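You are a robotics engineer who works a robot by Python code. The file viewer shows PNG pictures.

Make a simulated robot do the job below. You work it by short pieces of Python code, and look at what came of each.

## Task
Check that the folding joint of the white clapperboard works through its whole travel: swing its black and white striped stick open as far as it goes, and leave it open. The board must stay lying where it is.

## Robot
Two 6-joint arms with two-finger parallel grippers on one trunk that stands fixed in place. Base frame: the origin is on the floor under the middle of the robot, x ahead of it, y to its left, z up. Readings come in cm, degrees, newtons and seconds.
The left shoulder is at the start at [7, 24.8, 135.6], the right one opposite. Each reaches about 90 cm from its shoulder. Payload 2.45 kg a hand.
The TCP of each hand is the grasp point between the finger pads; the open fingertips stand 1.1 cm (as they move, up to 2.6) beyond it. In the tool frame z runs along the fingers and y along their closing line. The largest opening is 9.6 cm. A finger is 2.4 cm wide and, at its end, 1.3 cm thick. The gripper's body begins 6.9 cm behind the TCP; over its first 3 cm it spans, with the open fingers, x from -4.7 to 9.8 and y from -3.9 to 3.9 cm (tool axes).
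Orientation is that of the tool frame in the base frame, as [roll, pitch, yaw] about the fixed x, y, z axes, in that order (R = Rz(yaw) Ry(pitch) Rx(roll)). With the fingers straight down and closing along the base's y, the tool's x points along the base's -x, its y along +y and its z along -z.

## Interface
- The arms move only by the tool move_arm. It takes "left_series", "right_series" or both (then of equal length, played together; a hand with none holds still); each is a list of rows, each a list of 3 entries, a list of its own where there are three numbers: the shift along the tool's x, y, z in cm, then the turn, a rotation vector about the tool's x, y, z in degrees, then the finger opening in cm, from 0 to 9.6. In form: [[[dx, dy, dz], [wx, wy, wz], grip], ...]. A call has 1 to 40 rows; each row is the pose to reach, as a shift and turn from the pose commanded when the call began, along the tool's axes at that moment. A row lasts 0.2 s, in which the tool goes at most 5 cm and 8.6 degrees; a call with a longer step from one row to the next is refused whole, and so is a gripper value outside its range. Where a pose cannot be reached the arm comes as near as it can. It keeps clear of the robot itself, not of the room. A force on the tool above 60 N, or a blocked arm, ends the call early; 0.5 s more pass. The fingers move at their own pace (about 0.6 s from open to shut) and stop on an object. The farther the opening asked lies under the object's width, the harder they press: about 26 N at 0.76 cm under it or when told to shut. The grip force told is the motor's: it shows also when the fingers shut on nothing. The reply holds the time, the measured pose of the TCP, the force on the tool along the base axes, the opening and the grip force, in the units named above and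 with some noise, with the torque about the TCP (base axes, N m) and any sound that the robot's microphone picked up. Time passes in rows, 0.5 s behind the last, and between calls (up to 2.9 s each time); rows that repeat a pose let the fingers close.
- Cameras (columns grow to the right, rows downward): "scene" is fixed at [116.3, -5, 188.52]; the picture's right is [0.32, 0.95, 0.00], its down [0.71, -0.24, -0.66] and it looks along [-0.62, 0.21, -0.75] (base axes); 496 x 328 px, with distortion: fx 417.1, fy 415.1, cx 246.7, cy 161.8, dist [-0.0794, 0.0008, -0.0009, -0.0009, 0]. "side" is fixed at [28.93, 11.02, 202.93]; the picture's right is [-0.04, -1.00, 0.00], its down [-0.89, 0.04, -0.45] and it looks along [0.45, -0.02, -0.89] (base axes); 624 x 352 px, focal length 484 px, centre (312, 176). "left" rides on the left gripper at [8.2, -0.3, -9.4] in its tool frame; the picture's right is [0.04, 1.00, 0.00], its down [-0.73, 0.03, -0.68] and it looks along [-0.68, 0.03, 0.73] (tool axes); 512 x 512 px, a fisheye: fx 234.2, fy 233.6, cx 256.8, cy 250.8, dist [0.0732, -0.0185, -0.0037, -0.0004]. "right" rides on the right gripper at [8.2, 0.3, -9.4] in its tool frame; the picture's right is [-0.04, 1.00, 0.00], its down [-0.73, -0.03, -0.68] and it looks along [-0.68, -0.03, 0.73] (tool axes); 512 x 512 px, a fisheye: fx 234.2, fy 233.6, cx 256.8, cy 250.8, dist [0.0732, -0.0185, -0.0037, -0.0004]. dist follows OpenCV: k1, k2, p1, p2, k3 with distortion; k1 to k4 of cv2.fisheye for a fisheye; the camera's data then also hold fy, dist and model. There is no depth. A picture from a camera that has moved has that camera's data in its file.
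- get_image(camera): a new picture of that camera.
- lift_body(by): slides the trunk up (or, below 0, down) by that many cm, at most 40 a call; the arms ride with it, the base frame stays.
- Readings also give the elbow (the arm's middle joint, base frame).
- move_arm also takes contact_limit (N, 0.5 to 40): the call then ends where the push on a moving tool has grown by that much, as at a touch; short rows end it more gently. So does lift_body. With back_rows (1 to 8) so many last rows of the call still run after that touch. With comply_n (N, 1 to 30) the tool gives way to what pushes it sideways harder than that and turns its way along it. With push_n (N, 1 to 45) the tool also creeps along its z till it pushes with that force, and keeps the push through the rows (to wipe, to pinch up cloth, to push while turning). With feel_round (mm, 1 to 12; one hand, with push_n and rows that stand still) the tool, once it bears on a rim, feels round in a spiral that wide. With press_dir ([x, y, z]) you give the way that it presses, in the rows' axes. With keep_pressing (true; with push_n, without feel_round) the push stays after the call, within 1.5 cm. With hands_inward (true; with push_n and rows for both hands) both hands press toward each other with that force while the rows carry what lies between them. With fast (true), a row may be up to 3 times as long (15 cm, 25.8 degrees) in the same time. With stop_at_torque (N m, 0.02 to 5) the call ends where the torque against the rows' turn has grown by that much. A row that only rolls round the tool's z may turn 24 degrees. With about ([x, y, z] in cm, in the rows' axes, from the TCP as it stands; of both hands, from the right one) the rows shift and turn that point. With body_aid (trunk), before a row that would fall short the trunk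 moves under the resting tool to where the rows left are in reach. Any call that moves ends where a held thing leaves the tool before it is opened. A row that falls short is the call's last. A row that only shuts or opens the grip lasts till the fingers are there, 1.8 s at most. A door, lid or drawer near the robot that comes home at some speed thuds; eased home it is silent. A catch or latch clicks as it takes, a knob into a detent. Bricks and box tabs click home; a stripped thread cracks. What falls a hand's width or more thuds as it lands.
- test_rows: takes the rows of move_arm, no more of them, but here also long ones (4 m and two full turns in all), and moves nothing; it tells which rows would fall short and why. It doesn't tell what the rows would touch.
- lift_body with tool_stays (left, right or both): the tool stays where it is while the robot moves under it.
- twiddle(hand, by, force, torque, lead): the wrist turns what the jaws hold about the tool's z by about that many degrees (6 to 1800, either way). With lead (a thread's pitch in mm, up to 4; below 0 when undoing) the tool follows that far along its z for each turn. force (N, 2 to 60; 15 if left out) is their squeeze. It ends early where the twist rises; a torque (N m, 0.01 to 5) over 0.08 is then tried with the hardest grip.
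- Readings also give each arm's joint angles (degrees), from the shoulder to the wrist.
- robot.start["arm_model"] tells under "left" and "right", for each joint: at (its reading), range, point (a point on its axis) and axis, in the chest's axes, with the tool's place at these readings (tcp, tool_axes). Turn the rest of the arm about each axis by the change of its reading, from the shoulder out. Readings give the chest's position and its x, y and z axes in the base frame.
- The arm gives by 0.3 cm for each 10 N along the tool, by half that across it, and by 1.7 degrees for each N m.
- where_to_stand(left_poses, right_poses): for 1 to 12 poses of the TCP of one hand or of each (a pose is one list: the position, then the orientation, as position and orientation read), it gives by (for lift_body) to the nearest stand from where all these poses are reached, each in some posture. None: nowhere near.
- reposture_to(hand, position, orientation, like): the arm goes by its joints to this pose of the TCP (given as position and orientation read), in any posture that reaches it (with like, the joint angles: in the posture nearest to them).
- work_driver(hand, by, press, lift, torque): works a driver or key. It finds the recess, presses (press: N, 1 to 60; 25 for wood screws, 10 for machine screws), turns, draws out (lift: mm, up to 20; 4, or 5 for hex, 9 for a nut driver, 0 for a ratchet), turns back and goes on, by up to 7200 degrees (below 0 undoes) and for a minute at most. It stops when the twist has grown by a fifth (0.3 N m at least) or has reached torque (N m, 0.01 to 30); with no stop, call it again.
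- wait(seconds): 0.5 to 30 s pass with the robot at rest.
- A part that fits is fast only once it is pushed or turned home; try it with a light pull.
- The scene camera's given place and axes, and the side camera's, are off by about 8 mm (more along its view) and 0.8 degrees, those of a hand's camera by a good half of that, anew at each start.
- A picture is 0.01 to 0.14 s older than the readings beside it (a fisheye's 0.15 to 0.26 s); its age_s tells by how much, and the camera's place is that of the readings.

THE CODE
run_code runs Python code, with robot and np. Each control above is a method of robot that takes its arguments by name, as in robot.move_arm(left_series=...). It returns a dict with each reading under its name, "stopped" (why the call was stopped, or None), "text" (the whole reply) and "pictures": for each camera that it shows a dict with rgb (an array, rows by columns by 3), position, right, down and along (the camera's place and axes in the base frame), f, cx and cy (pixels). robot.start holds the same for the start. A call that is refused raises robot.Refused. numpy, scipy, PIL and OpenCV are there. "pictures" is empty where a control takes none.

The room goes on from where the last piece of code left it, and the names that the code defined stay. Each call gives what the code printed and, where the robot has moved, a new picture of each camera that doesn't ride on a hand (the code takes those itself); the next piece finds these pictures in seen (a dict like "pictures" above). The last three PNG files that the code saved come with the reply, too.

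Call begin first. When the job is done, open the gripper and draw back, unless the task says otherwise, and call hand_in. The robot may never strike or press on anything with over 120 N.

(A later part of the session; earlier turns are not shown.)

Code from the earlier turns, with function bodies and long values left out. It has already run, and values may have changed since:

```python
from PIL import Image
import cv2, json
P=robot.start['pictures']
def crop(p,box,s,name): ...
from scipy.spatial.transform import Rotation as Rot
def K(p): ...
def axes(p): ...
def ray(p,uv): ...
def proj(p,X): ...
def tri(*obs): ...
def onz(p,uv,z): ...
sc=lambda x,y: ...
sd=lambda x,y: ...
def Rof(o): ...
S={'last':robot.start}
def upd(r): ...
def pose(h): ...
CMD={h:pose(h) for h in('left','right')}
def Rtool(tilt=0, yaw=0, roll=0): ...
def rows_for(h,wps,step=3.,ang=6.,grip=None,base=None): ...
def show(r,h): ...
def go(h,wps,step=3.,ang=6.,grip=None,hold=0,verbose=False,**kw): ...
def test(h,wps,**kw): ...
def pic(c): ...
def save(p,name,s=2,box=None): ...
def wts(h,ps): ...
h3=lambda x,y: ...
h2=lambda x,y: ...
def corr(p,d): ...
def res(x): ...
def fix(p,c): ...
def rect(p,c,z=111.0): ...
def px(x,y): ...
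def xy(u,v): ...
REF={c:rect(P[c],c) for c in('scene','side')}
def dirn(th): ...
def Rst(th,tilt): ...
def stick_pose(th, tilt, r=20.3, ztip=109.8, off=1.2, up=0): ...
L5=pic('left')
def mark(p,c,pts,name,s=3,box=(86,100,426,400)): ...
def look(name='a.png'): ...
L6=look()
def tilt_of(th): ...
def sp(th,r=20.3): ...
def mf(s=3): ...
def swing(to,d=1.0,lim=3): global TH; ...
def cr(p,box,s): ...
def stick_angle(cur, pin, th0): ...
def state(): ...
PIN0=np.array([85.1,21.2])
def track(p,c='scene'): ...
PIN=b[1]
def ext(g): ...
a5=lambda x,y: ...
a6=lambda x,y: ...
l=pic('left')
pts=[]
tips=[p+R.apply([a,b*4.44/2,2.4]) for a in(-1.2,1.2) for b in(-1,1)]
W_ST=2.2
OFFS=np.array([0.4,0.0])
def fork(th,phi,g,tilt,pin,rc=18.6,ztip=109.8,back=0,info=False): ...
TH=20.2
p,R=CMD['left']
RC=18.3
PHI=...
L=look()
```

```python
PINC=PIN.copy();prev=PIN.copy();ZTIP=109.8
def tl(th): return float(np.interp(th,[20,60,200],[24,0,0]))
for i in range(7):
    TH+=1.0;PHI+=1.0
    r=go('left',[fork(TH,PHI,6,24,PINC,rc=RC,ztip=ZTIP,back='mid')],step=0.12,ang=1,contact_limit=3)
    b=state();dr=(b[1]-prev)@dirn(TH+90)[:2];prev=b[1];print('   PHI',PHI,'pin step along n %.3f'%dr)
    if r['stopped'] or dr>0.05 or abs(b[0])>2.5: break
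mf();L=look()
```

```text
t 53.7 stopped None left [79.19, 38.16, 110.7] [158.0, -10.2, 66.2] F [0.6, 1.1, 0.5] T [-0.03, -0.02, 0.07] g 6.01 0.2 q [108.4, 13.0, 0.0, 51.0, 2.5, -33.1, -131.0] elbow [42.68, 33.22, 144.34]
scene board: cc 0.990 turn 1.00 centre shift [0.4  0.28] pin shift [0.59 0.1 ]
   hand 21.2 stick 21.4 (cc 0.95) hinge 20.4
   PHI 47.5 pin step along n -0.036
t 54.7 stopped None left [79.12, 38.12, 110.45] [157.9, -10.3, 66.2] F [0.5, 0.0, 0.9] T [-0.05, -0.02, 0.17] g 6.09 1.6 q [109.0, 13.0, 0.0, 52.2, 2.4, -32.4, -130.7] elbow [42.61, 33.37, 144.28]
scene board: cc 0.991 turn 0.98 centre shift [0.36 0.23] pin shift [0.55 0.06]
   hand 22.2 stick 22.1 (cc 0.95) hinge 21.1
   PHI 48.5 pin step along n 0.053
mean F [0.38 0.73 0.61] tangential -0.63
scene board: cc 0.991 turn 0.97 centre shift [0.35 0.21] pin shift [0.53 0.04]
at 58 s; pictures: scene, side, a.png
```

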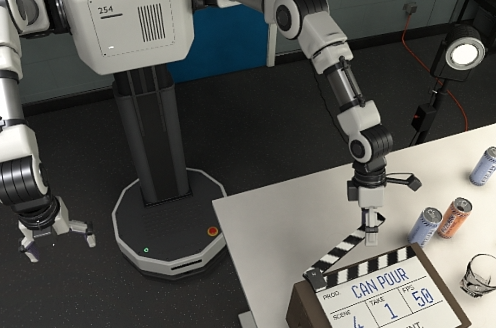

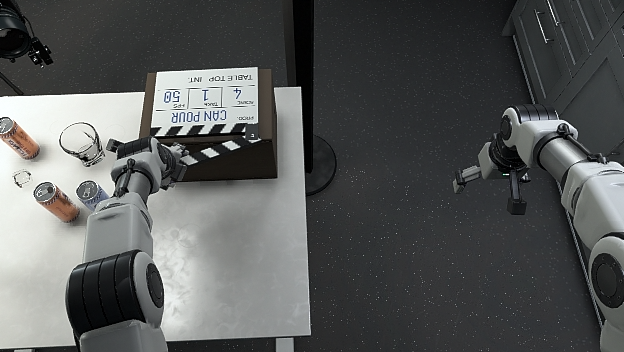

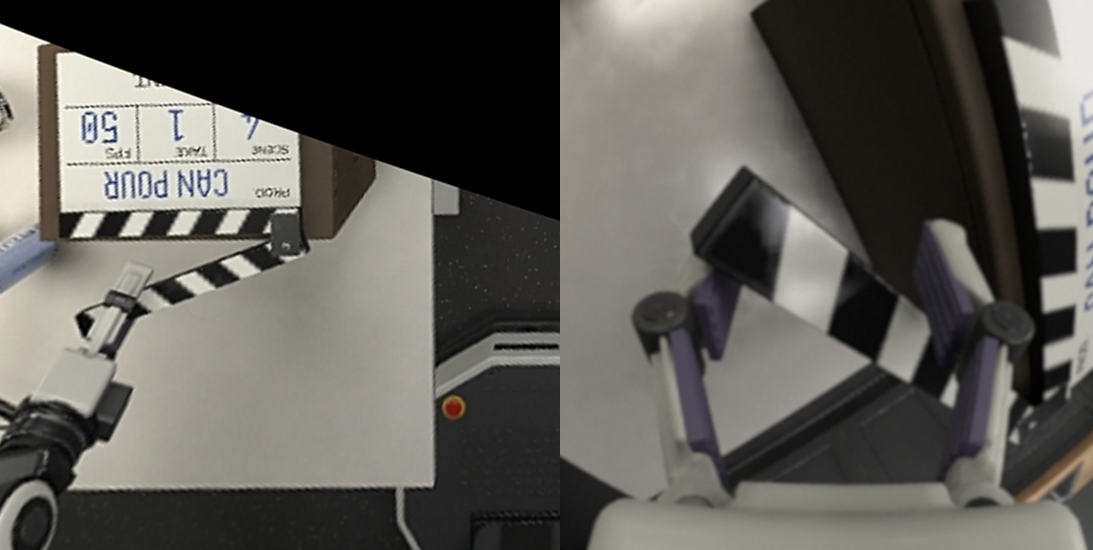

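```python
LOG=[]
def quiet_state():
    import io,contextlib
    with contextlib.redirect_stdout(io.StringIO()): return state()
B=quiet_state()
def rstep(dth,corr=0.06,dz=0,w=1.0):
    global TH,B
    import io,contextlib
    p,R=CMD['left'];c=np.r_[B[1]+OFFS,0]
    e=PIN0-B[1];n=np.linalg.norm(e);e=e*min(1,corr/max(n,1e-6)) if n>0.08 else e*0
    k=max(2,int(np.ceil(abs(dth)/0.5)));wps=[]
    for f in np.arange(1,k+1)/k:
        Q=Rot.from_euler('z',dth*f,degrees=True);wps.append((c+Q.apply(p-c)+np.r_[e,dz]*f,Q*R))
    with contextlib.redirect_stdout(io.StringIO()): r=go('left',wps,contact_limit=4)
    TH+=dth
    q=upd(robot.wait(seconds=w));F=np.array(q['left_mean force']);T=np.array(q['left_ft_torque'])
    old=B;B=quiet_state()
    pos=np.array(q['left_position']);Mp=T[2]+np.cross((pos-c)/100,F)[2]
    print('hand %.1f stick %.1f board %.2f (%+.2f) hinge %.1f pin'%(TH,B[2],B[0],B[0]-old[0],B[2]-B[0]),B[1]-PIN0,'F',F,'Tz %.2f Mpin %.2f z %.2f g'%(T[2],Mp,pos[2]),q['left_grip_width'],q['left_grip_force'],r['stopped'] or '')
    LOG.append((TH,B[2],B[0],*B[1],*F,Mp))
    return r,F,B[0]-old[0]
dz=0.08
for i in range(8):
    r,F,db=rstep(1.0,dz=dz)
    dz=float(np.clip((F[2]+0.15)*0.1,-0.05,0.08))
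    if r['stopped'] or db>0.5 or abs(B[0])>2.2: break
L=look()
```

```text
hand 23.2 stick 22.7 board 0.77 (-0.19) hinge 21.9 pin [0.33 0.  ] F [ 0.6  -0.13 -0.99] Tz 0.11 Mpin 0.02 z 110.63 g 6.09 1.3 
hand 24.2 stick 23.6 board 0.68 (-0.09) hinge 22.9 pin [ 0.18 -0.05] F [-0.11  1.38  0.38] Tz 0.08 Mpin -0.01 z 110.59 g 6.02 1.5 
hand 25.2 stick 24.4 board 0.59 (-0.10) hinge 23.8 pin [ 0.11 -0.03] F [ 0.44  0.37 -1.  ] Tz 0.04 Mpin -0.06 z 110.72 g 6.02 0.6 
hand 26.2 stick 25.5 board 0.62 (+0.03) hinge 24.9 pin [ 0.08 -0.08] F [0.25 0.44 1.34] Tz 0.06 Mpin -0.02 z 110.64 g 6.02 1.4 
hand 27.2 stick 26.7 board 0.41 (-0.20) hinge 26.3 pin [-0.   -0.01] F [ 0.25  0.48 -0.79] Tz 0.05 Mpin -0.03 z 110.72 g 6.02 1.1 
hand 28.2 stick 27.4 board 0.42 (+0.01) hinge 27.0 pin [ 0.   -0.01] F [ 0.25 -0.11  1.11] Tz 0.05 Mpin 0.02 z 110.56 g 6.02 0.6 
hand 29.2 stick 28.3 board 0.40 (-0.02) hinge 27.9 pin [-0.  0.] F [ 0.1   0.27 -0.07] Tz -0.01 Mpin -0.05 z 110.70 g 6.01 0.1 
hand 30.2 stick 29.5 board 0.45 (+0.05) hinge 29.1 pin [0.02 0.01] F [-0.2   0.56  0.18] Tz 0.02 Mpin 0.00 z 110.70 g 6.01 0.2 
scene board: cc 0.993 turn 0.45 centre shift [-0.06  0.09] pin shift [0.02 0.01]
at 73 s; pictures: scene, side, a.png
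```

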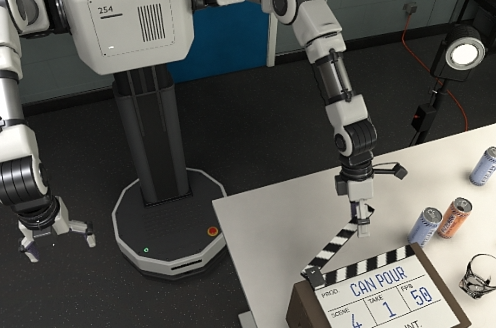

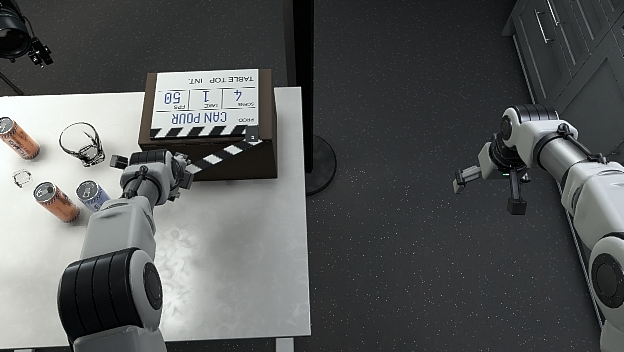

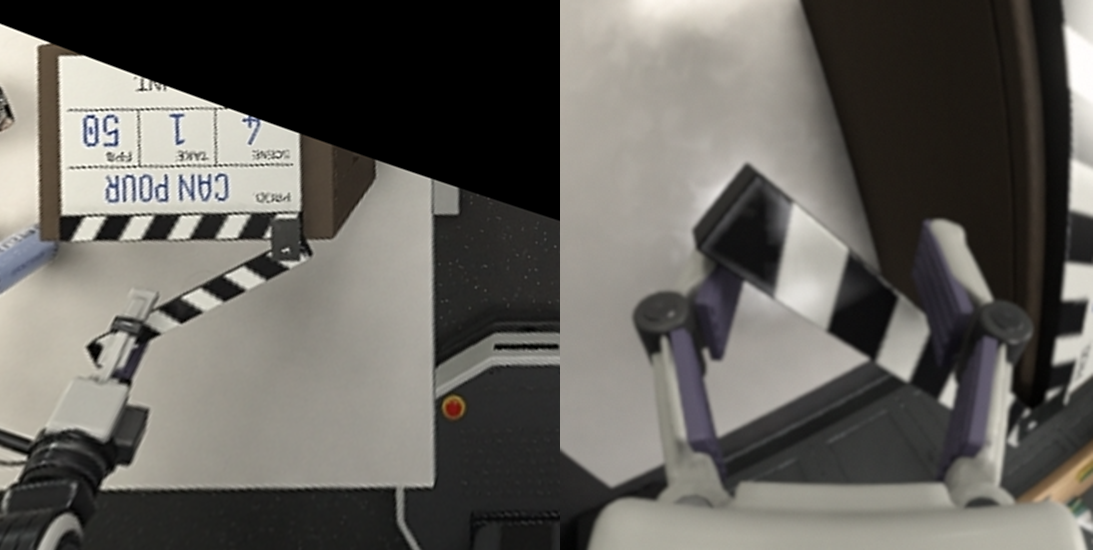

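```python
def run(n,d=1.5,maxturn=2.2):
    dz=0
    for i in range(n):
        r,F,db=rstep(d,dz=dz)
        dz=float(np.clip((F[2]+0.15)*0.04,-0.04,0.06))
        if r['stopped'] or db>0.5 or abs(B[0])>maxturn or np.linalg.norm(B[1]-PIN0)>0.6: print('BREAK');break
run(16)
L=look()
```

```text
hand 31.7 stick 31.1 board 0.43 (-0.02) hinge 30.7 pin [0.01 0.03] F [0.19 0.01 0.07] Tz -0.01 Mpin -0.04 z 110.70 g 6.01 0.4 
hand 33.2 stick 32.6 board 0.47 (+0.04) hinge 32.1 pin [0.03 0.03] F [ 0.15 -0.08 -0.13] Tz -0.01 Mpin -0.03 z 110.70 g 6.01 0.0 
hand 34.7 stick 34.1 board 0.51 (+0.05) hinge 33.6 pin [0.06 0.03] F [-0.04  0.22 -0.34] Tz -0.03 Mpin -0.05 z 110.73 g 6.01 0.1 
hand 36.2 stick 35.9 board 0.57 (+0.06) hinge 35.3 pin [0.08 0.04] F [ 0.19 -0.13  0.2 ] Tz -0.01 Mpin -0.02 z 110.72 g 6.01 0.1 
hand 37.7 stick 37.6 board 0.62 (+0.04) hinge 37.0 pin [0.11 0.04] F [ 0.08 -0.22  0.19] Tz 0.01 Mpin 0.02 z 110.78 g 6.01 0.1 
hand 39.2 stick 39.3 board 0.65 (+0.03) hinge 38.7 pin [0.12 0.06] F [-0.08 -0.02  0.21] Tz -0.01 Mpin 0.00 z 110.74 g 6.01 0.2 
hand 40.7 stick 41.0 board 0.65 (-0.00) hinge 40.4 pin [0.12 0.06] F [-0.1  -0.02 -0.16] Tz 0.02 Mpin 0.04 z 110.86 g 6.01 0.5 
hand 42.2 stick 42.9 board 0.65 (+0.01) hinge 42.2 pin [0.12 0.06] F [0.24 0.6  0.51] Tz 0.10 Mpin -0.01 z 110.88 g 6.01 1.0 
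hand 43.7 stick 44.5 board 0.71 (+0.06) hinge 43.8 pin [0.15 0.05] F [0.18 0.65 0.02] Tz 0.08 Mpin -0.03 z 110.91 g 6.04 0.1 
hand 45.2 stick 46.2 board 0.64 (-0.07) hinge 45.6 pin [0.12 0.06] F [0.54 0.11 0.23] Tz 0.05 Mpin -0.03 z 110.88 g 6.04 0.9 
hand 46.7 stick 47.8 board 0.68 (+0.04) hinge 47.1 pin [0.12 0.04] F [ 0.12 -0.03 -0.14] Tz 0.06 Mpin 0.05 z 110.85 g 5.99 0.6 
hand 48.2 stick 49.2 board 0.56 (-0.12) hinge 48.6 pin [0.03 0.05] F [ 0.24 -0.43  0.17] Tz -0.02 Mpin 0.01 z 110.89 g 5.99 0.0 
hand 49.7 stick 50.7 board 1.13 (+0.57) hinge 49.6 pin [ 0.02 -0.  ] F [0.31 0.31 0.58] Tz 0.00 Mpin -0.08 z 110.74 g 5.99 0.0 
BREAK
scene board: cc 0.994 turn 1.13 centre shift [-0.2  0.2] pin shift [ 0.02 -0.  ]
at 100 s; pictures: scene, side, a.png
```

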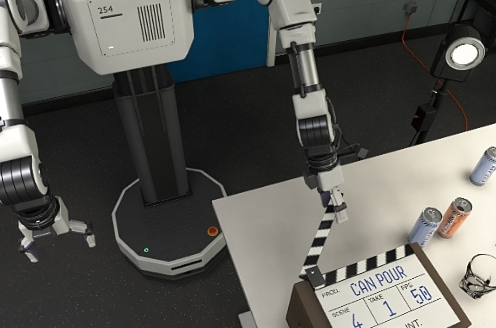

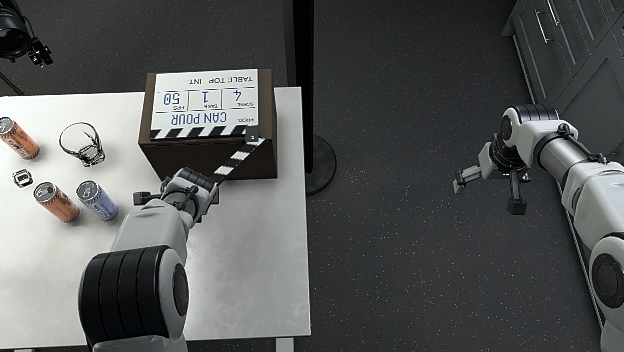

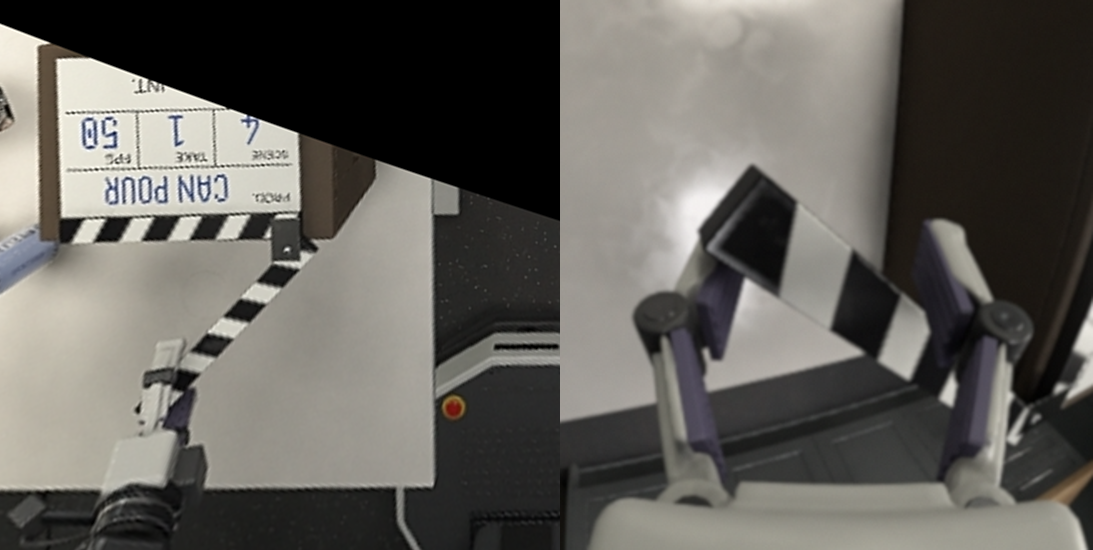

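```python
rstep(0.8,dz=0.06,w=2);rstep(0.8,dz=0.0,w=2)
c1=pic('scene');s1=pic('side')
a=rect(c1,'scene');b_=rect(s1,'side')
Image.fromarray(np.hstack([cv2.resize(x[170:330,210:350],None,fx=4,fy=4,interpolation=cv2.INTER_CUBIC) for x in(a,b_)])).save('a.png')
Image.fromarray(np.vstack([cr(P['side'],(0,105,150,235),5),cr(s1,(0,105,150,235),5)])).save('b.png')
```

```text
hand 50.5 stick 51.3 board 1.76 (+0.63) hinge 49.5 pin [-0.01 -0.04] F [0.59 0.4  0.58] Tz 0.03 Mpin -0.10 z 110.90 g 5.99 0.7 
hand 51.3 stick 52.1 board 2.58 (+0.81) hinge 49.5 pin [-0.   -0.09] F [0.03 0.08 0.09] Tz 0.00 Mpin -0.02 z 110.81 g 5.99 0.1
at 105 s; pictures: scene, side, a.png, b.png
```

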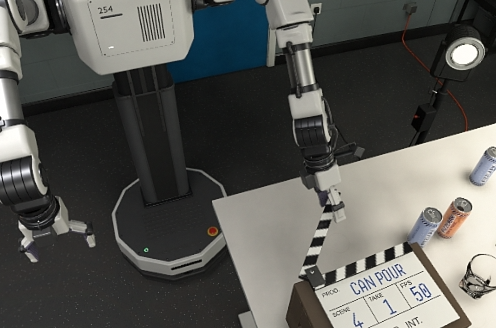

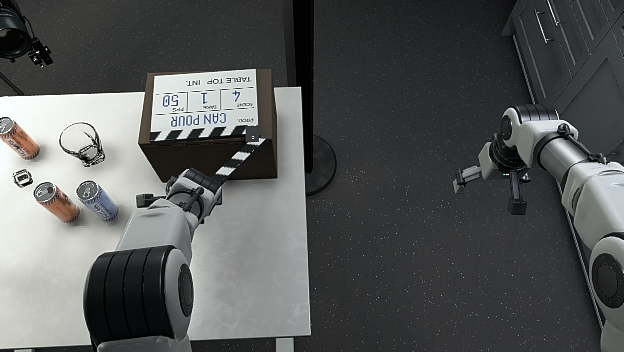

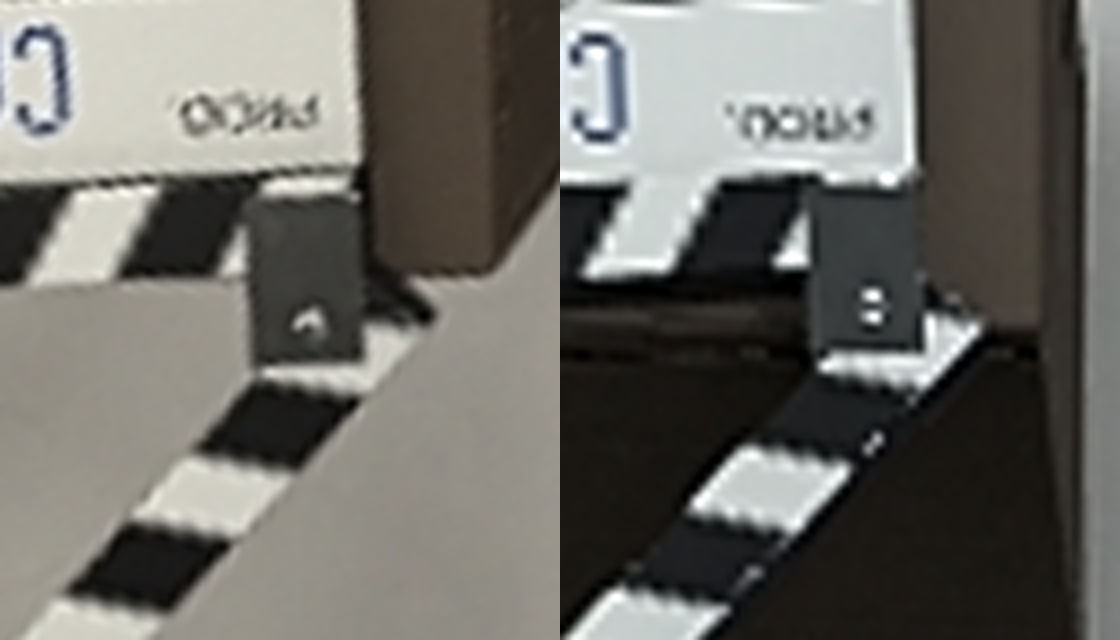

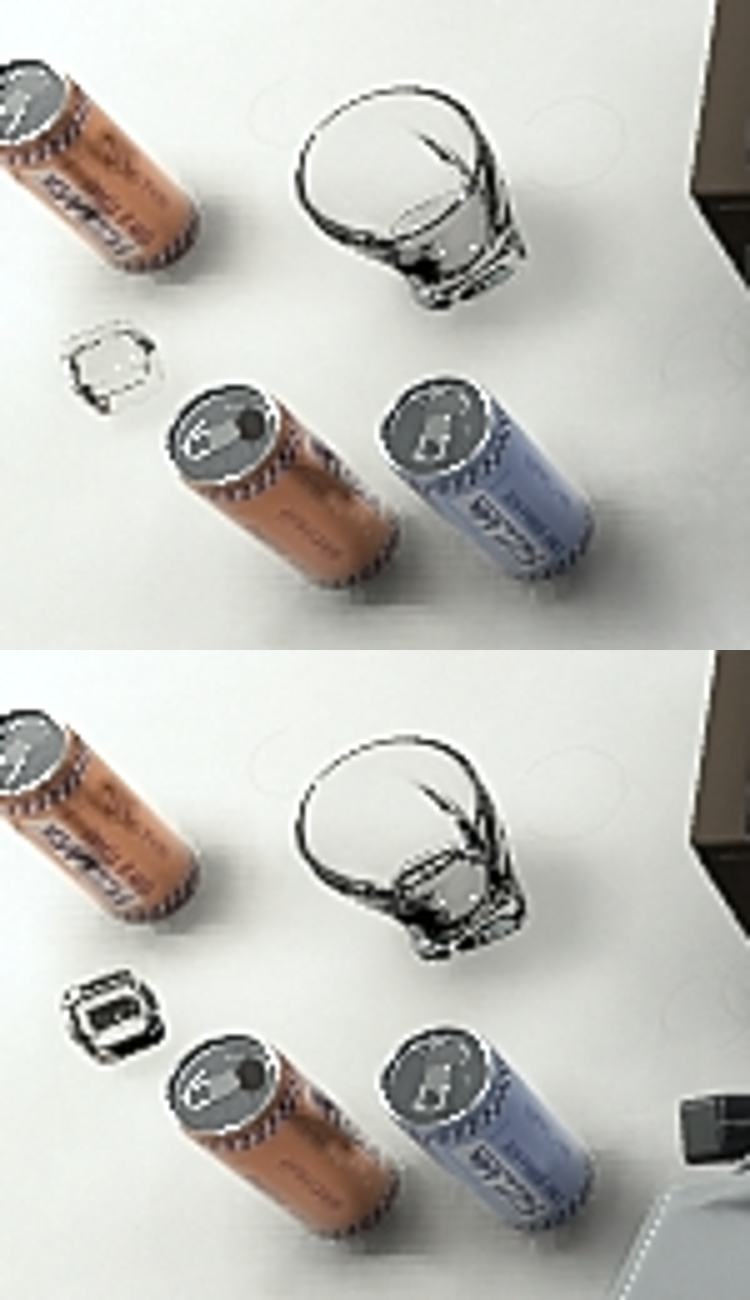

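```python
dz=0.05
for i in range(4):
    r,F,db=rstep(-1.5,dz=dz);dz=float(np.clip((F[2]+0.5)*0.06,-0.04,0.06))
print('--- open again')
for d in(1.5,1.5,1,.6,.6,.5,.5,.5,.5):
    r,F,db=rstep(d,dz=dz);dz=float(np.clip((F[2]+0.5)*0.06,-0.04,0.06))
    if db>0.25 or r['stopped']: break
L=look()
```

```text
hand 49.8 stick 50.4 board 2.55 (-0.02) hinge 47.8 pin [-0.01 -0.09] F [-0.15  0.   -0.05] Tz 0.05 Mpin 0.07 z 110.98 g 5.99 0.1 
hand 48.3 stick 48.7 board 2.54 (-0.01) hinge 46.2 pin [-0.02 -0.09] F [ 0.14 -0.33  0.21] Tz 0.01 Mpin 0.04 z 110.91 g 5.99 0.0 
hand 46.8 stick 47.0 board 2.52 (-0.02) hinge 44.5 pin [-0.03 -0.09] F [ 0.   -0.07  0.35] Tz 0.00 Mpin 0.01 z 110.94 g 5.99 0.0 
hand 45.3 stick 44.9 board 2.49 (-0.03) hinge 42.4 pin [-0.04 -0.1 ] F [ 0.01 -0.08 -0.06] Tz 0.00 Mpin 0.01 z 110.97 g 5.99 0.1 
--- open again
hand 46.8 stick 46.2 board 2.51 (+0.02) hinge 43.7 pin [-0.04 -0.09] F [ 0.14 -0.08  0.25] Tz -0.01 Mpin -0.02 z 111.20 g 5.99 0.0 
hand 48.3 stick 47.3 board 2.53 (+0.02) hinge 44.8 pin [-0.03 -0.1 ] F [-0.21 -0.08  0.23] Tz -0.03 Mpin 0.01 z 111.21 g 5.99 0.0 
hand 49.3 stick 48.0 board 2.54 (+0.01) hinge 45.5 pin [-0.02 -0.1 ] F [-0.21 -0.03  0.06] Tz 0.00 Mpin 0.03 z 111.29 g 5.99 0.1 
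hand 49.9 stick 48.4 board 2.54 (-0.00) hinge 45.9 pin [-0.02 -0.1 ] F [ 0.18 -0.2   0.19] Tz 0.02 Mpin 0.03 z 111.25 g 5.99 0.0 
hand 50.5 stick 48.6 board 2.54 (+0.00) hinge 46.1 pin [-0.02 -0.1 ] F [ 0.04 -0.21 -0.06] Tz -0.01 Mpin 0.02 z 111.36 g 5.99 0.2 
hand 51.0 stick 48.9 board 2.55 (+0.00) hinge 46.4 pin [-0.02 -0.1 ] F [ 0.32  0.18 -0.07] Tz -0.01 Mpin -0.07 z 111.36 g 5.99 0.0 
hand 51.5 stick 49.2 board 2.55 (-0.00) hinge 46.7 pin [-0.02 -0.1 ] F [ 0.02 -0.34  0.09] Tz 0.00 Mpin 0.05 z 111.44 g 5.99 0.0 
hand 52.0 stick 49.6 board 2.55 (+0.01) hinge 47.0 pin [-0.02 -0.1 ] F [-0.22  0.03 -0.21] Tz -0.03 Mpin -0.01 z 111.37 g 5.99 0.0 
hand 52.5 stick 49.9 board 2.56 (+0.00) hinge 47.3 pin [-0.02 -0.1 ] F [-0.09  0.03  0.14] Tz -0.03 Mpin -0.02 z 111.51 g 5.99 0.0 
scene board: cc 0.991 turn 2.56 centre shift [-0.51  0.35] pin shift [-0.02 -0.1 ]
at 130 s; pictures: scene, side, a.png
```

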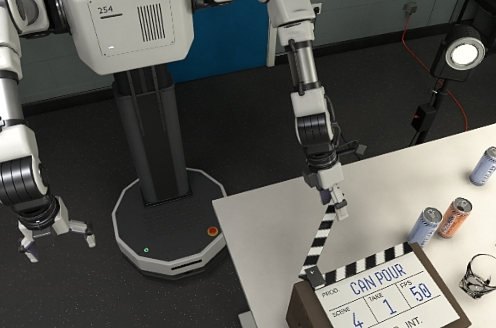

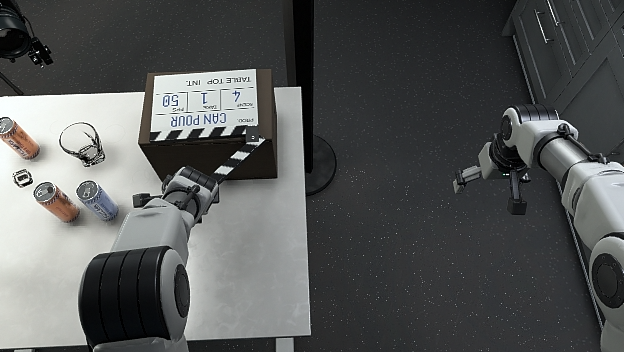

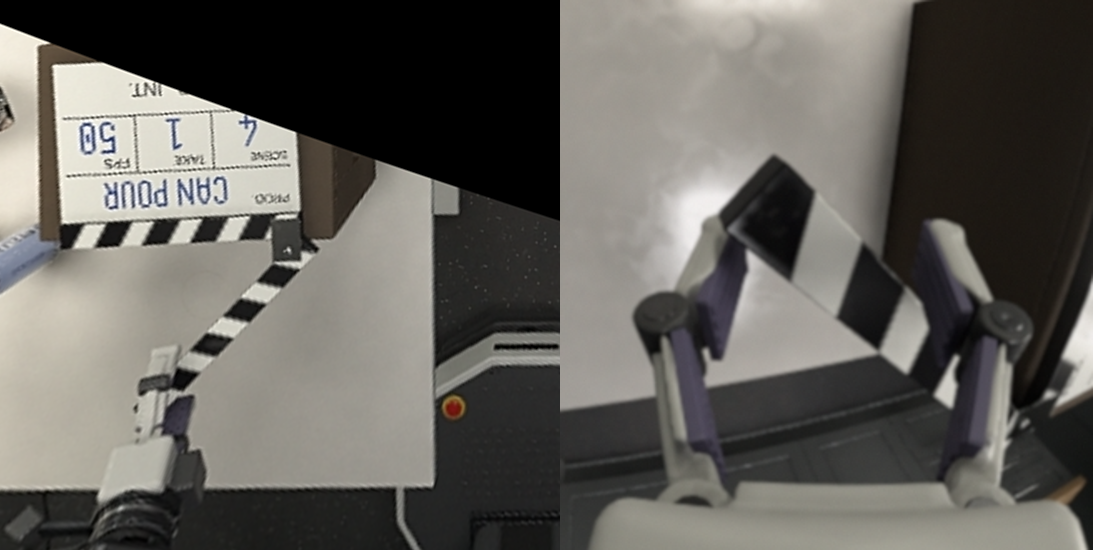

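```python
rstep(-1.5,dz=-0.15,corr=0);rstep(-1.5,dz=-0.25,corr=0);rstep(-1.0,dz=-0.25,corr=0)
print('--- open again')
for i in range(14):
    r,F,db=rstep(0.5,dz=0,corr=0)
    if db>0.2 or r['stopped']: break
L=look()
```

```text
hand 51.0 stick 49.4 board 2.55 (-0.00) hinge 46.8 pin [-0.02 -0.1 ] F [ 0.11 -0.12 -0.15] Tz 0.01 Mpin 0.01 z 111.28 g 5.99 0.0 
hand 49.5 stick 48.1 board 2.54 (-0.01) hinge 45.6 pin [-0.02 -0.1 ] F [-0.07  0.16 -0.09] Tz -0.01 Mpin -0.02 z 111.06 g 5.99 0.1 
hand 48.5 stick 47.3 board 2.53 (-0.01) hinge 44.8 pin [-0.03 -0.1 ] F [ 0.15 -0.12 -0.28] Tz 0.01 Mpin 0.01 z 110.87 g 5.99 0.0 
--- open again
hand 49.0 stick 47.3 board 2.53 (-0.00) hinge 44.8 pin [-0.03 -0.1 ] F [-0.13  0.   -0.12] Tz -0.01 Mpin 0.01 z 110.74 g 5.99 0.0 
hand 49.5 stick 47.9 board 2.54 (+0.01) hinge 45.4 pin [-0.02 -0.1 ] F [0.25 0.12 0.16] Tz 0.00 Mpin -0.05 z 110.75 g 5.99 0.1 
hand 50.0 stick 48.1 board 2.54 (+0.00) hinge 45.6 pin [-0.02 -0.1 ] F [-0.07  0.24  0.02] Tz -0.02 Mpin -0.05 z 110.76 g 5.99 0.0 
hand 50.5 stick 48.8 board 2.55 (+0.01) hinge 46.2 pin [-0.02 -0.1 ] F [0.16 0.29 0.15] Tz -0.02 Mpin -0.08 z 110.68 g 5.99 0.0 
hand 51.0 stick 49.2 board 2.55 (-0.00) hinge 46.6 pin [-0.02 -0.1 ] F [-0.07 -0.25 -0.06] Tz 0.01 Mpin 0.05 z 110.87 g 5.99 0.3 
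hand 51.5 stick 49.9 board 2.56 (+0.01) hinge 47.3 pin [-0.02 -0.1 ] F [ 0.02 -0.2  -0.15] Tz 0.00 Mpin 0.03 z 110.85 g 5.99 0.1 
hand 52.0 stick 50.2 board 2.56 (+0.00) hinge 47.6 pin [-0.02 -0.1 ] F [-0.09 -0.15 -0.12] Tz -0.02 Mpin 0.01 z 110.64 g 5.99 0.0 
hand 52.5 stick 50.8 board 2.56 (+0.01) hinge 48.2 pin [-0.01 -0.1 ] F [0.19 0.   0.04] Tz -0.03 Mpin -0.05 z 110.58 g 5.99 0.0 
hand 53.0 stick 51.6 board 2.57 (+0.01) hinge 49.0 pin [-0.01 -0.1 ] F [ 0.03  0.07 -0.1 ] Tz -0.01 Mpin -0.02 z 110.74 g 5.99 0.1 
hand 53.5 stick 52.0 board 2.60 (+0.03) hinge 49.4 pin [-0.01 -0.1 ] F [ 0.13  0.05 -0.09] Tz 0.00 Mpin -0.02 z 110.80 g 5.99 0.0 
hand 54.0 stick 52.0 board 2.61 (+0.01) hinge 49.4 pin [-0.01 -0.1 ] F [0.04 0.63 0.16] Tz -0.04 Mpin -0.14 z 110.90 g 5.99 0.1 
hand 54.5 stick 52.4 board 3.05 (+0.44) hinge 49.3 pin [-0.   -0.12] F [0.27 0.15 0.21] Tz 0.01 Mpin -0.04 z 110.70 g 5.99 0.1 
scene board: cc 0.990 turn 3.05 centre shift [-0.59  0.41] pin shift [-0.   -0.12]
at 157 s; pictures: scene, side, a.png
```

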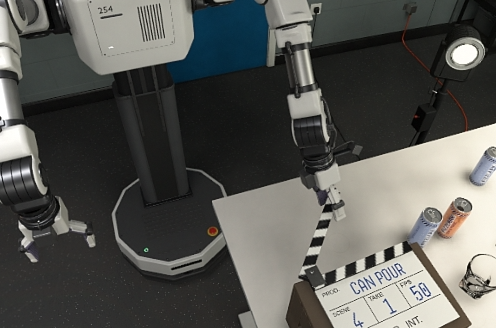

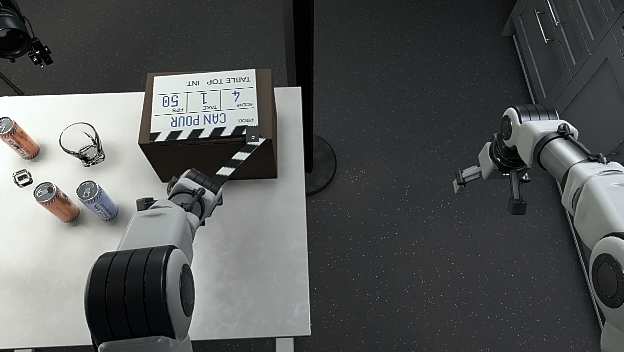

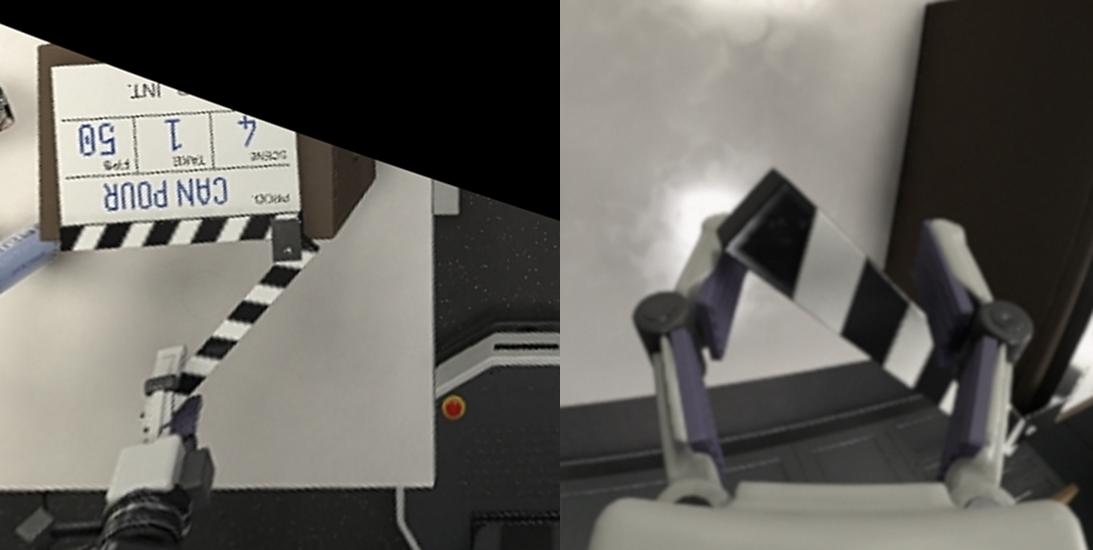

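```python
go('left',[CMD['left']],grip=8.0,hold=2)
p,R=CMD['left']
go('left',[(p-R.apply([0,0,7]),R)],step=0.7,contact_limit=3)
TH=52;state();L=look()
```

```text
t 157.5 stopped None left [70.3, 32.57, 110.7] [158.3, -10.8, 98.1] F [0.3, -0.5, 0.5] T [0.02, -0.04, -0.02] g 8.02 0.0 q [121.1, 4.0, 0.0, 82.2, -39.2, -21.8, -53.2] elbow [40.87, 27.41, 151.89]
t 160.7 stopped None left [67.97, 31.09, 117.14] [158.3, -10.8, 98.1] F [-0.3, 0.3, -0.3] T [-0.01, -0.03, 0.03] g 8.02 0.2 q [130.9, 2.2, 0.0, 89.8, -35.7, -23.9, -55.1] elbow [37.49, 26.44, 157.64]
scene board: cc 0.990 turn 3.05 centre shift [-0.59  0.41] pin shift [-0.   -0.12]
   hand 52.0 stick 52.3 (cc 0.79) hinge 49.2
scene board: cc 0.990 turn 3.05 centre shift [-0.59  0.41] pin shift [-0.   -0.12]
at 161 s; pictures: scene, side, a.png
```

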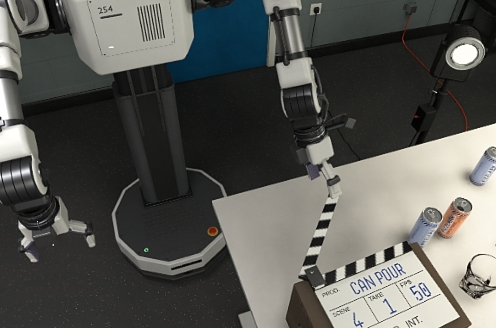

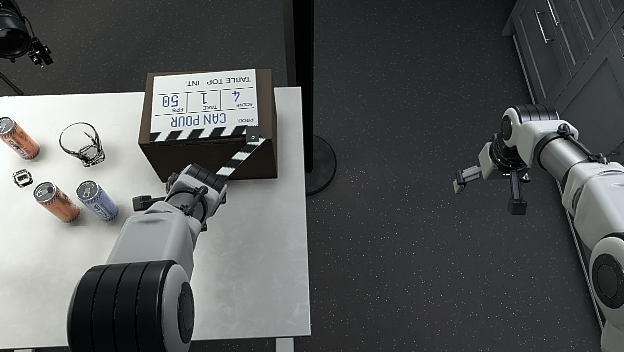

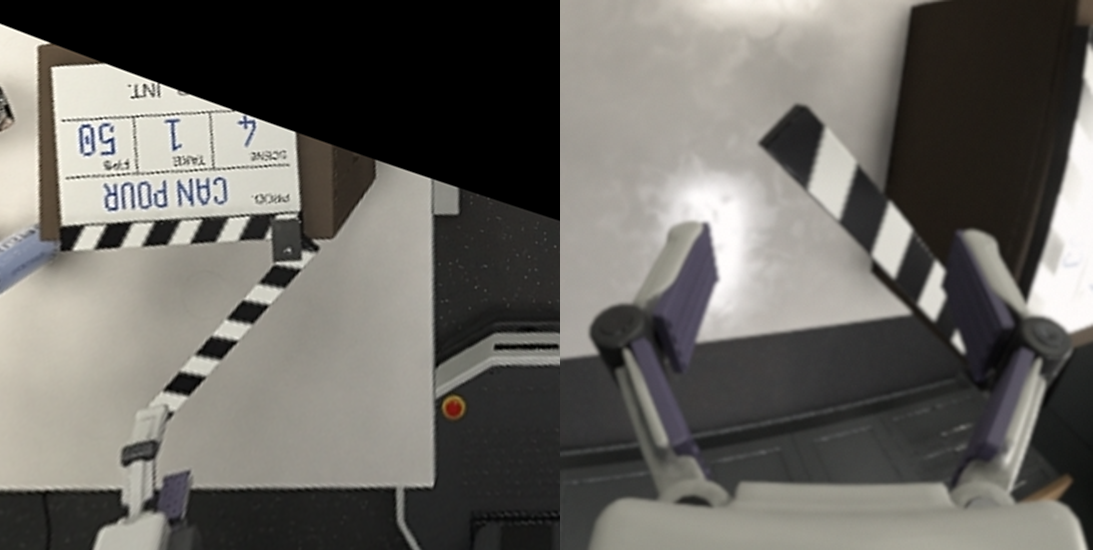

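```python
RP=Rst(0,36)
def push_pose(x,z=110.6,y=42.0):
    s=np.sign(RP.apply([0,1,0])[0]);return np.array([x,y,z])-RP.apply([0,s*1.3,2.55]),RP
print(push_pose(86.6)[0]);test('left',[push_pose(81,116),push_pose(83.5),push_pose(86.7)])
go('left',[push_pose(81,117)],grip=0.3,step=2,ang=5,hold=2)
go('left',[push_pose(83.8)],step=0.8,contact_limit=3)
robot.wait(seconds=0.5)
state();L=look();save(L,'b.png',4,(150,130,400,380))
```

```text
[ 84.05  42.   111.9 ]
every row is in reach
t 163.0 stopped None left [78.25, 42.18, 118.46] [143.8, -0.1, 89.9] F [-0.1, -0.6, 0.5] T [-0.03, -0.05, 0.01] g 0.4 0.0 q [121.3, 19.1, 0.0, 66.7, 5.0, -18.6, -113.9] elbow [38.92, 36.94, 151.58]
t 166.8 stopped None left [81.13, 42.18, 111.95] [143.8, -0.1, 89.9] F [0.5, -0.6, 0.4] T [-0.01, 0.04, 0.03] g 0.4 0.0 q [109.5, 17.1, 0.0, 54.4, 14.2, -19.9, -120.0] elbow [41.88, 35.96, 144.74]
scene board: cc 0.990 turn 3.05 centre shift [-0.59  0.41] pin shift [-0.   -0.12]
   hand 52.0 stick 52.3 (cc 0.81) hinge 49.2
scene board: cc 0.990 turn 3.05 centre shift [-0.59  0.41] pin shift [-0.   -0.12]
at 167 s; pictures: scene, side, a.png, b.png
```

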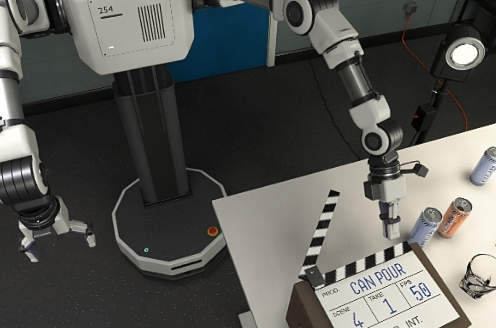

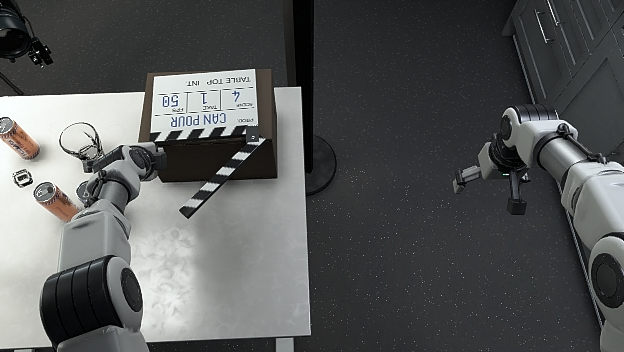

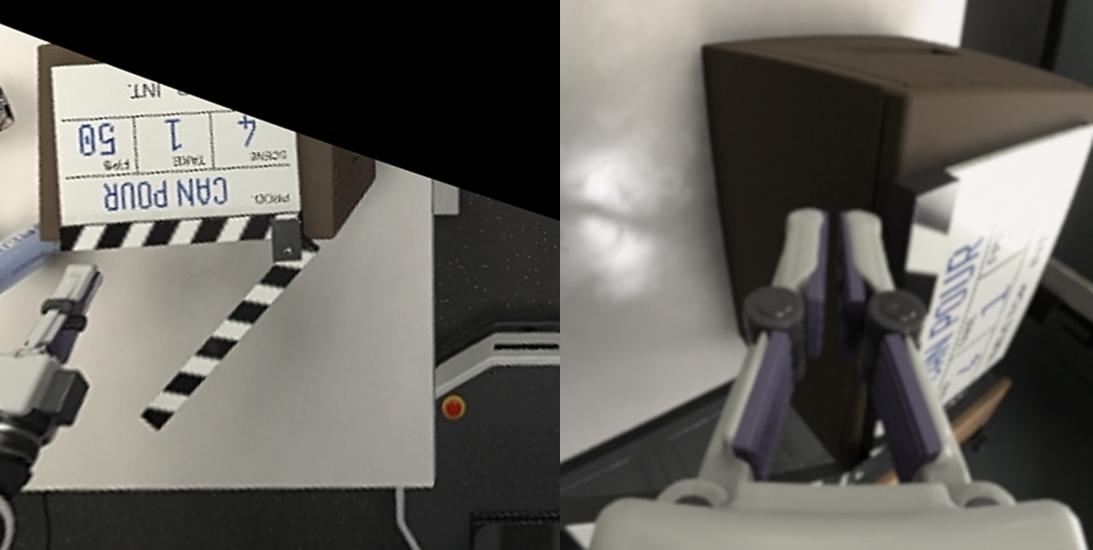

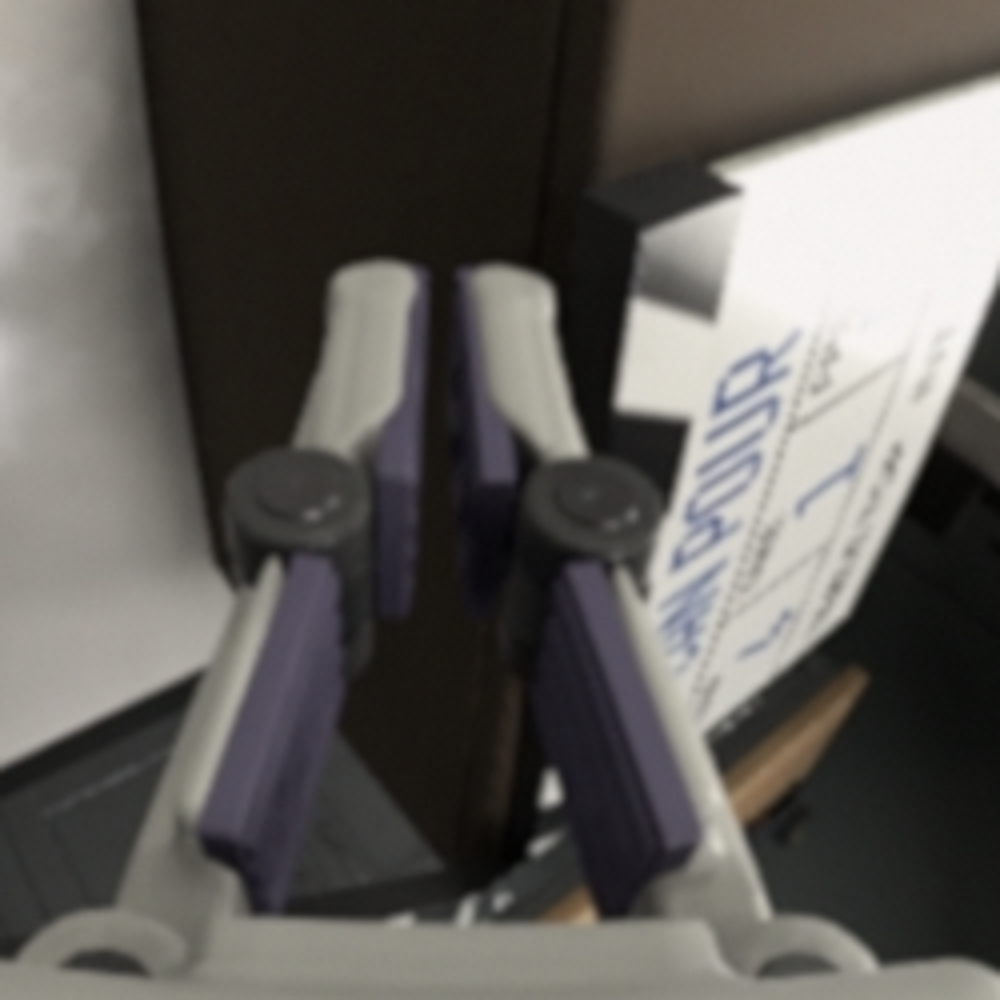

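```python
import io,contextlib
for x in [84.5]+list(np.arange(84.8,87.01,0.2)):
    with contextlib.redirect_stdout(io.StringIO()): r=go('left',[push_pose(x)],step=0.15,contact_limit=3.5)
    q=upd(robot.wait(seconds=1));F=np.array(q['left_mean force']);B=quiet_state()
    print('%.1f'%x,q['left_position'],'F',F,'board %.2f'%B[0],'pin',B[1]-PIN0,'hinge %.1f'%(B[2]-B[0]),r['stopped'])
    if r['stopped'] or np.linalg.norm(F)>2.5 or B[0]<0.45: break
L=look()
```

```text
84.5 [81.74, 41.89, 112.25] F [0.04 0.06 0.1 ] board 3.05 pin [-0.   -0.12] hinge 49.2 None
84.8 [82.13, 42.11, 111.98] F [-0.05 -0.03  0.04] board 3.05 pin [-0.   -0.12] hinge 49.2 None
85.0 [82.3, 42.08, 112.05] F [-0.05  0.19 -0.14] board 3.05 pin [-0.   -0.12] hinge 49.2 None
85.2 [82.53, 41.96, 112.23] F [ 0.31 -0.07 -0.22] board 3.05 pin [-0.   -0.12] hinge 49.2 None
85.4 [82.65, 42.07, 111.98] F [ 0.22 -0.23 -0.02] board 2.85 pin [-0.   -0.12] hinge 49.3 None
85.6 [82.94, 41.99, 112.08] F [-0.21 -0.07  0.01] board 2.57 pin [ 0.   -0.11] hinge 49.3 None
85.8 [83.19, 42.07, 111.96] F [-0.27 -0.11 -0.05] board 1.85 pin [ 0.01 -0.1 ] hinge 49.3 None
86.0 [83.33, 41.92, 112.01] F [-0.19  0.09 -0.07] board 1.62 pin [ 0.02 -0.09] hinge 49.4 None
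86.2 [83.61, 41.98, 111.97] F [-0.61 -0.31  0.02] board 1.00 pin [ 0.03 -0.08] hinge 49.4 None
86.4 [83.75, 42.15, 111.96] F [-0.3   0.11 -0.06] board 0.34 pin [ 0.04 -0.07] hinge 49.4 None
scene board: cc 0.996 turn 0.34 centre shift [-0.03 -0.01] pin shift [ 0.04 -0.07]
at 185 s; pictures: scene, side, a.png
```

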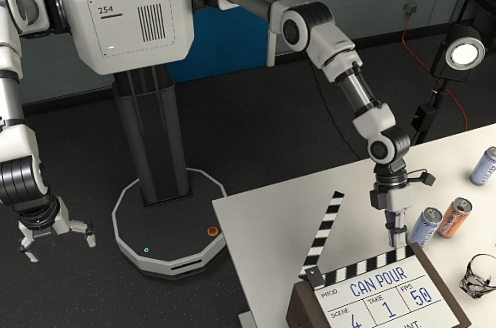

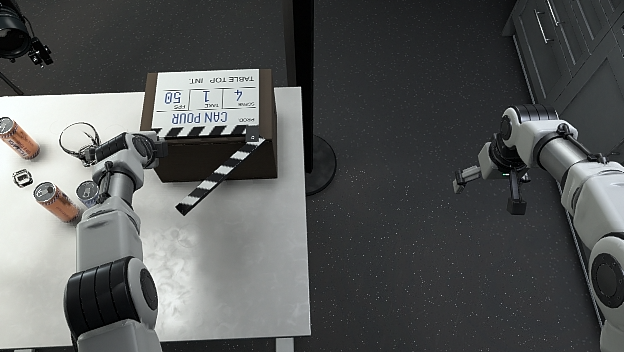

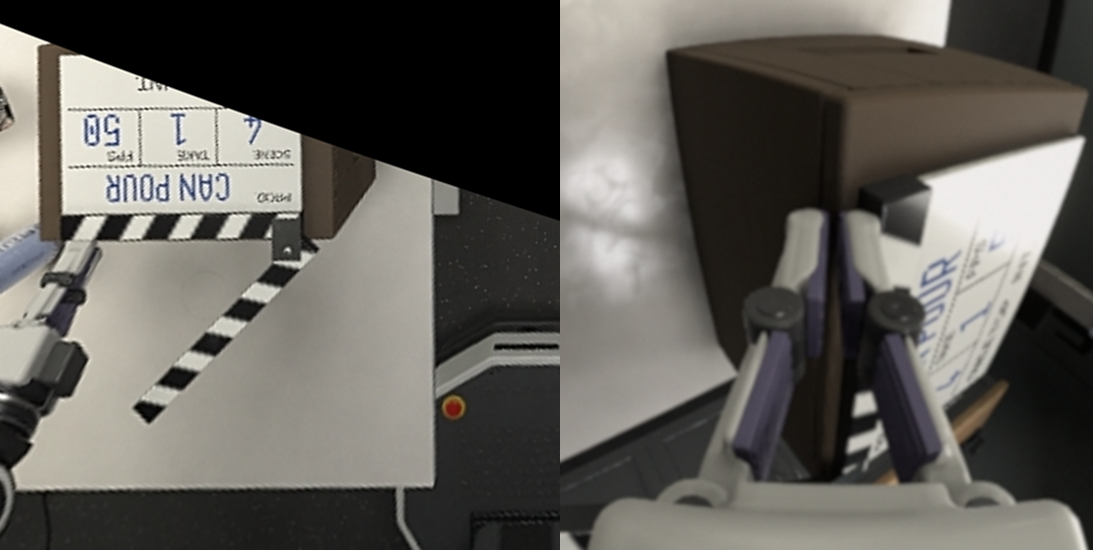

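```python
go('left',[push_pose(84.5)],step=0.5)
go('left',[push_pose(80,120)],step=1.5)
go('left',[([66,43,127],Rst(45,15)),([54,45,127],Rtool(0))],grip=9.6,hold=2)
robot.wait(seconds=10)
TH=50;state();s1=pic('side');c1=pic('scene');track(s1,'side')
Image.fromarray(np.vstack([np.hstack([REF['scene'],REF['side']]),np.hstack([rect(c1,'scene'),rect(s1,'side')])])).save('a.png')
print(S['last']['text'])
```

```text
t 186.4 stopped None left [81.73, 42.03, 112.1] [143.8, -0.3, 89.9] F [-0.1, -0.1, -0.8] T [-0.01, -0.01, 0.04] g 0.38 0.0 q [108.6, 16.8, 0.0, 52.2, 13.8, -21.2, -119.1] elbow [42.16, 35.69, 143.86]
t 188.4 stopped None left [77.33, 42.18, 121.38] [143.9, -0.2, 89.9] F [0.5, -0.4, -0.4] T [0.01, 0.01, 0.02] g 0.38 0.1 q [125.8, 19.6, 0.0, 69.8, 0.3, -19.6, -110.1] elbow [37.71, 37.29, 154.08]
t 192.4 stopped None left [53.87, 45.05, 127.1] [179.8, -0.1, -179.8] F [-0.3, -0.3, -0.1] T [0.01, -0.02, 0.02] g 9.6 0.1 q [151.0, 30.9, 0.0, 93.3, -32.1, -58.1, 2.3] elbow [25.05, 44.18, 162.22]
scene board: cc 0.996 turn 0.34 centre shift [-0.03 -0.01] pin shift [ 0.03 -0.07]
   hand 50.0 stick 49.7 (cc 0.80) hinge 49.4
side board: cc 0.964 turn 0.25 centre shift [-0.02 -0.01] pin shift [ 0.02 -0.06]
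t: 192.4
left_position: [53.87, 45.05, 127.1]
left_orientation: [179.8, -0.1, -179.8]
left_force: [-0.3, -0.3, -0.1]
left_mean force: [-0.46, 0.14, 0.2]
left_ft_torque: [0.01, -0.02, 0.02]
left_grip_width: 9.6
left_grip_force: 0.1
left_joint angles: [151.0, 30.9, 0.0, 93.3, -32.1, -58.1, 2.3]
left_elbow: [25.05, 44.18, 162.22]
right_position: [68.03, -24.75, 118.85]
right_orientation: [-179.8, -0.1, 180.0]
right_force: [-0.6, -0.6, -0.7]
right_mean force: [0.17, -0.26, -0.11]
right_ft_torque: [-0.01, -0.02, 0.0]
right_grip_width: 9.57
right_grip_force: 0.1
right_joint angles: [124.6, 0.0, 0.0, 67.8, -0.1, -56.6, 0.0]
right_elbow: [39.73, -24.74, 154.32]
left joints allow a turn about the tool's z of: [170.0, -170.0]
trunk travel left (down, up): [-84.0, 0.0]
chest position: [0.65, 0.09, 135.4]
chest axes: [[1.0, 0.0, -0.0046], [0.0, 1.0, -0.0008], [0.0046, 0.0008, 1.0]]
at 202 s; pictures: scene, side, a.png
```

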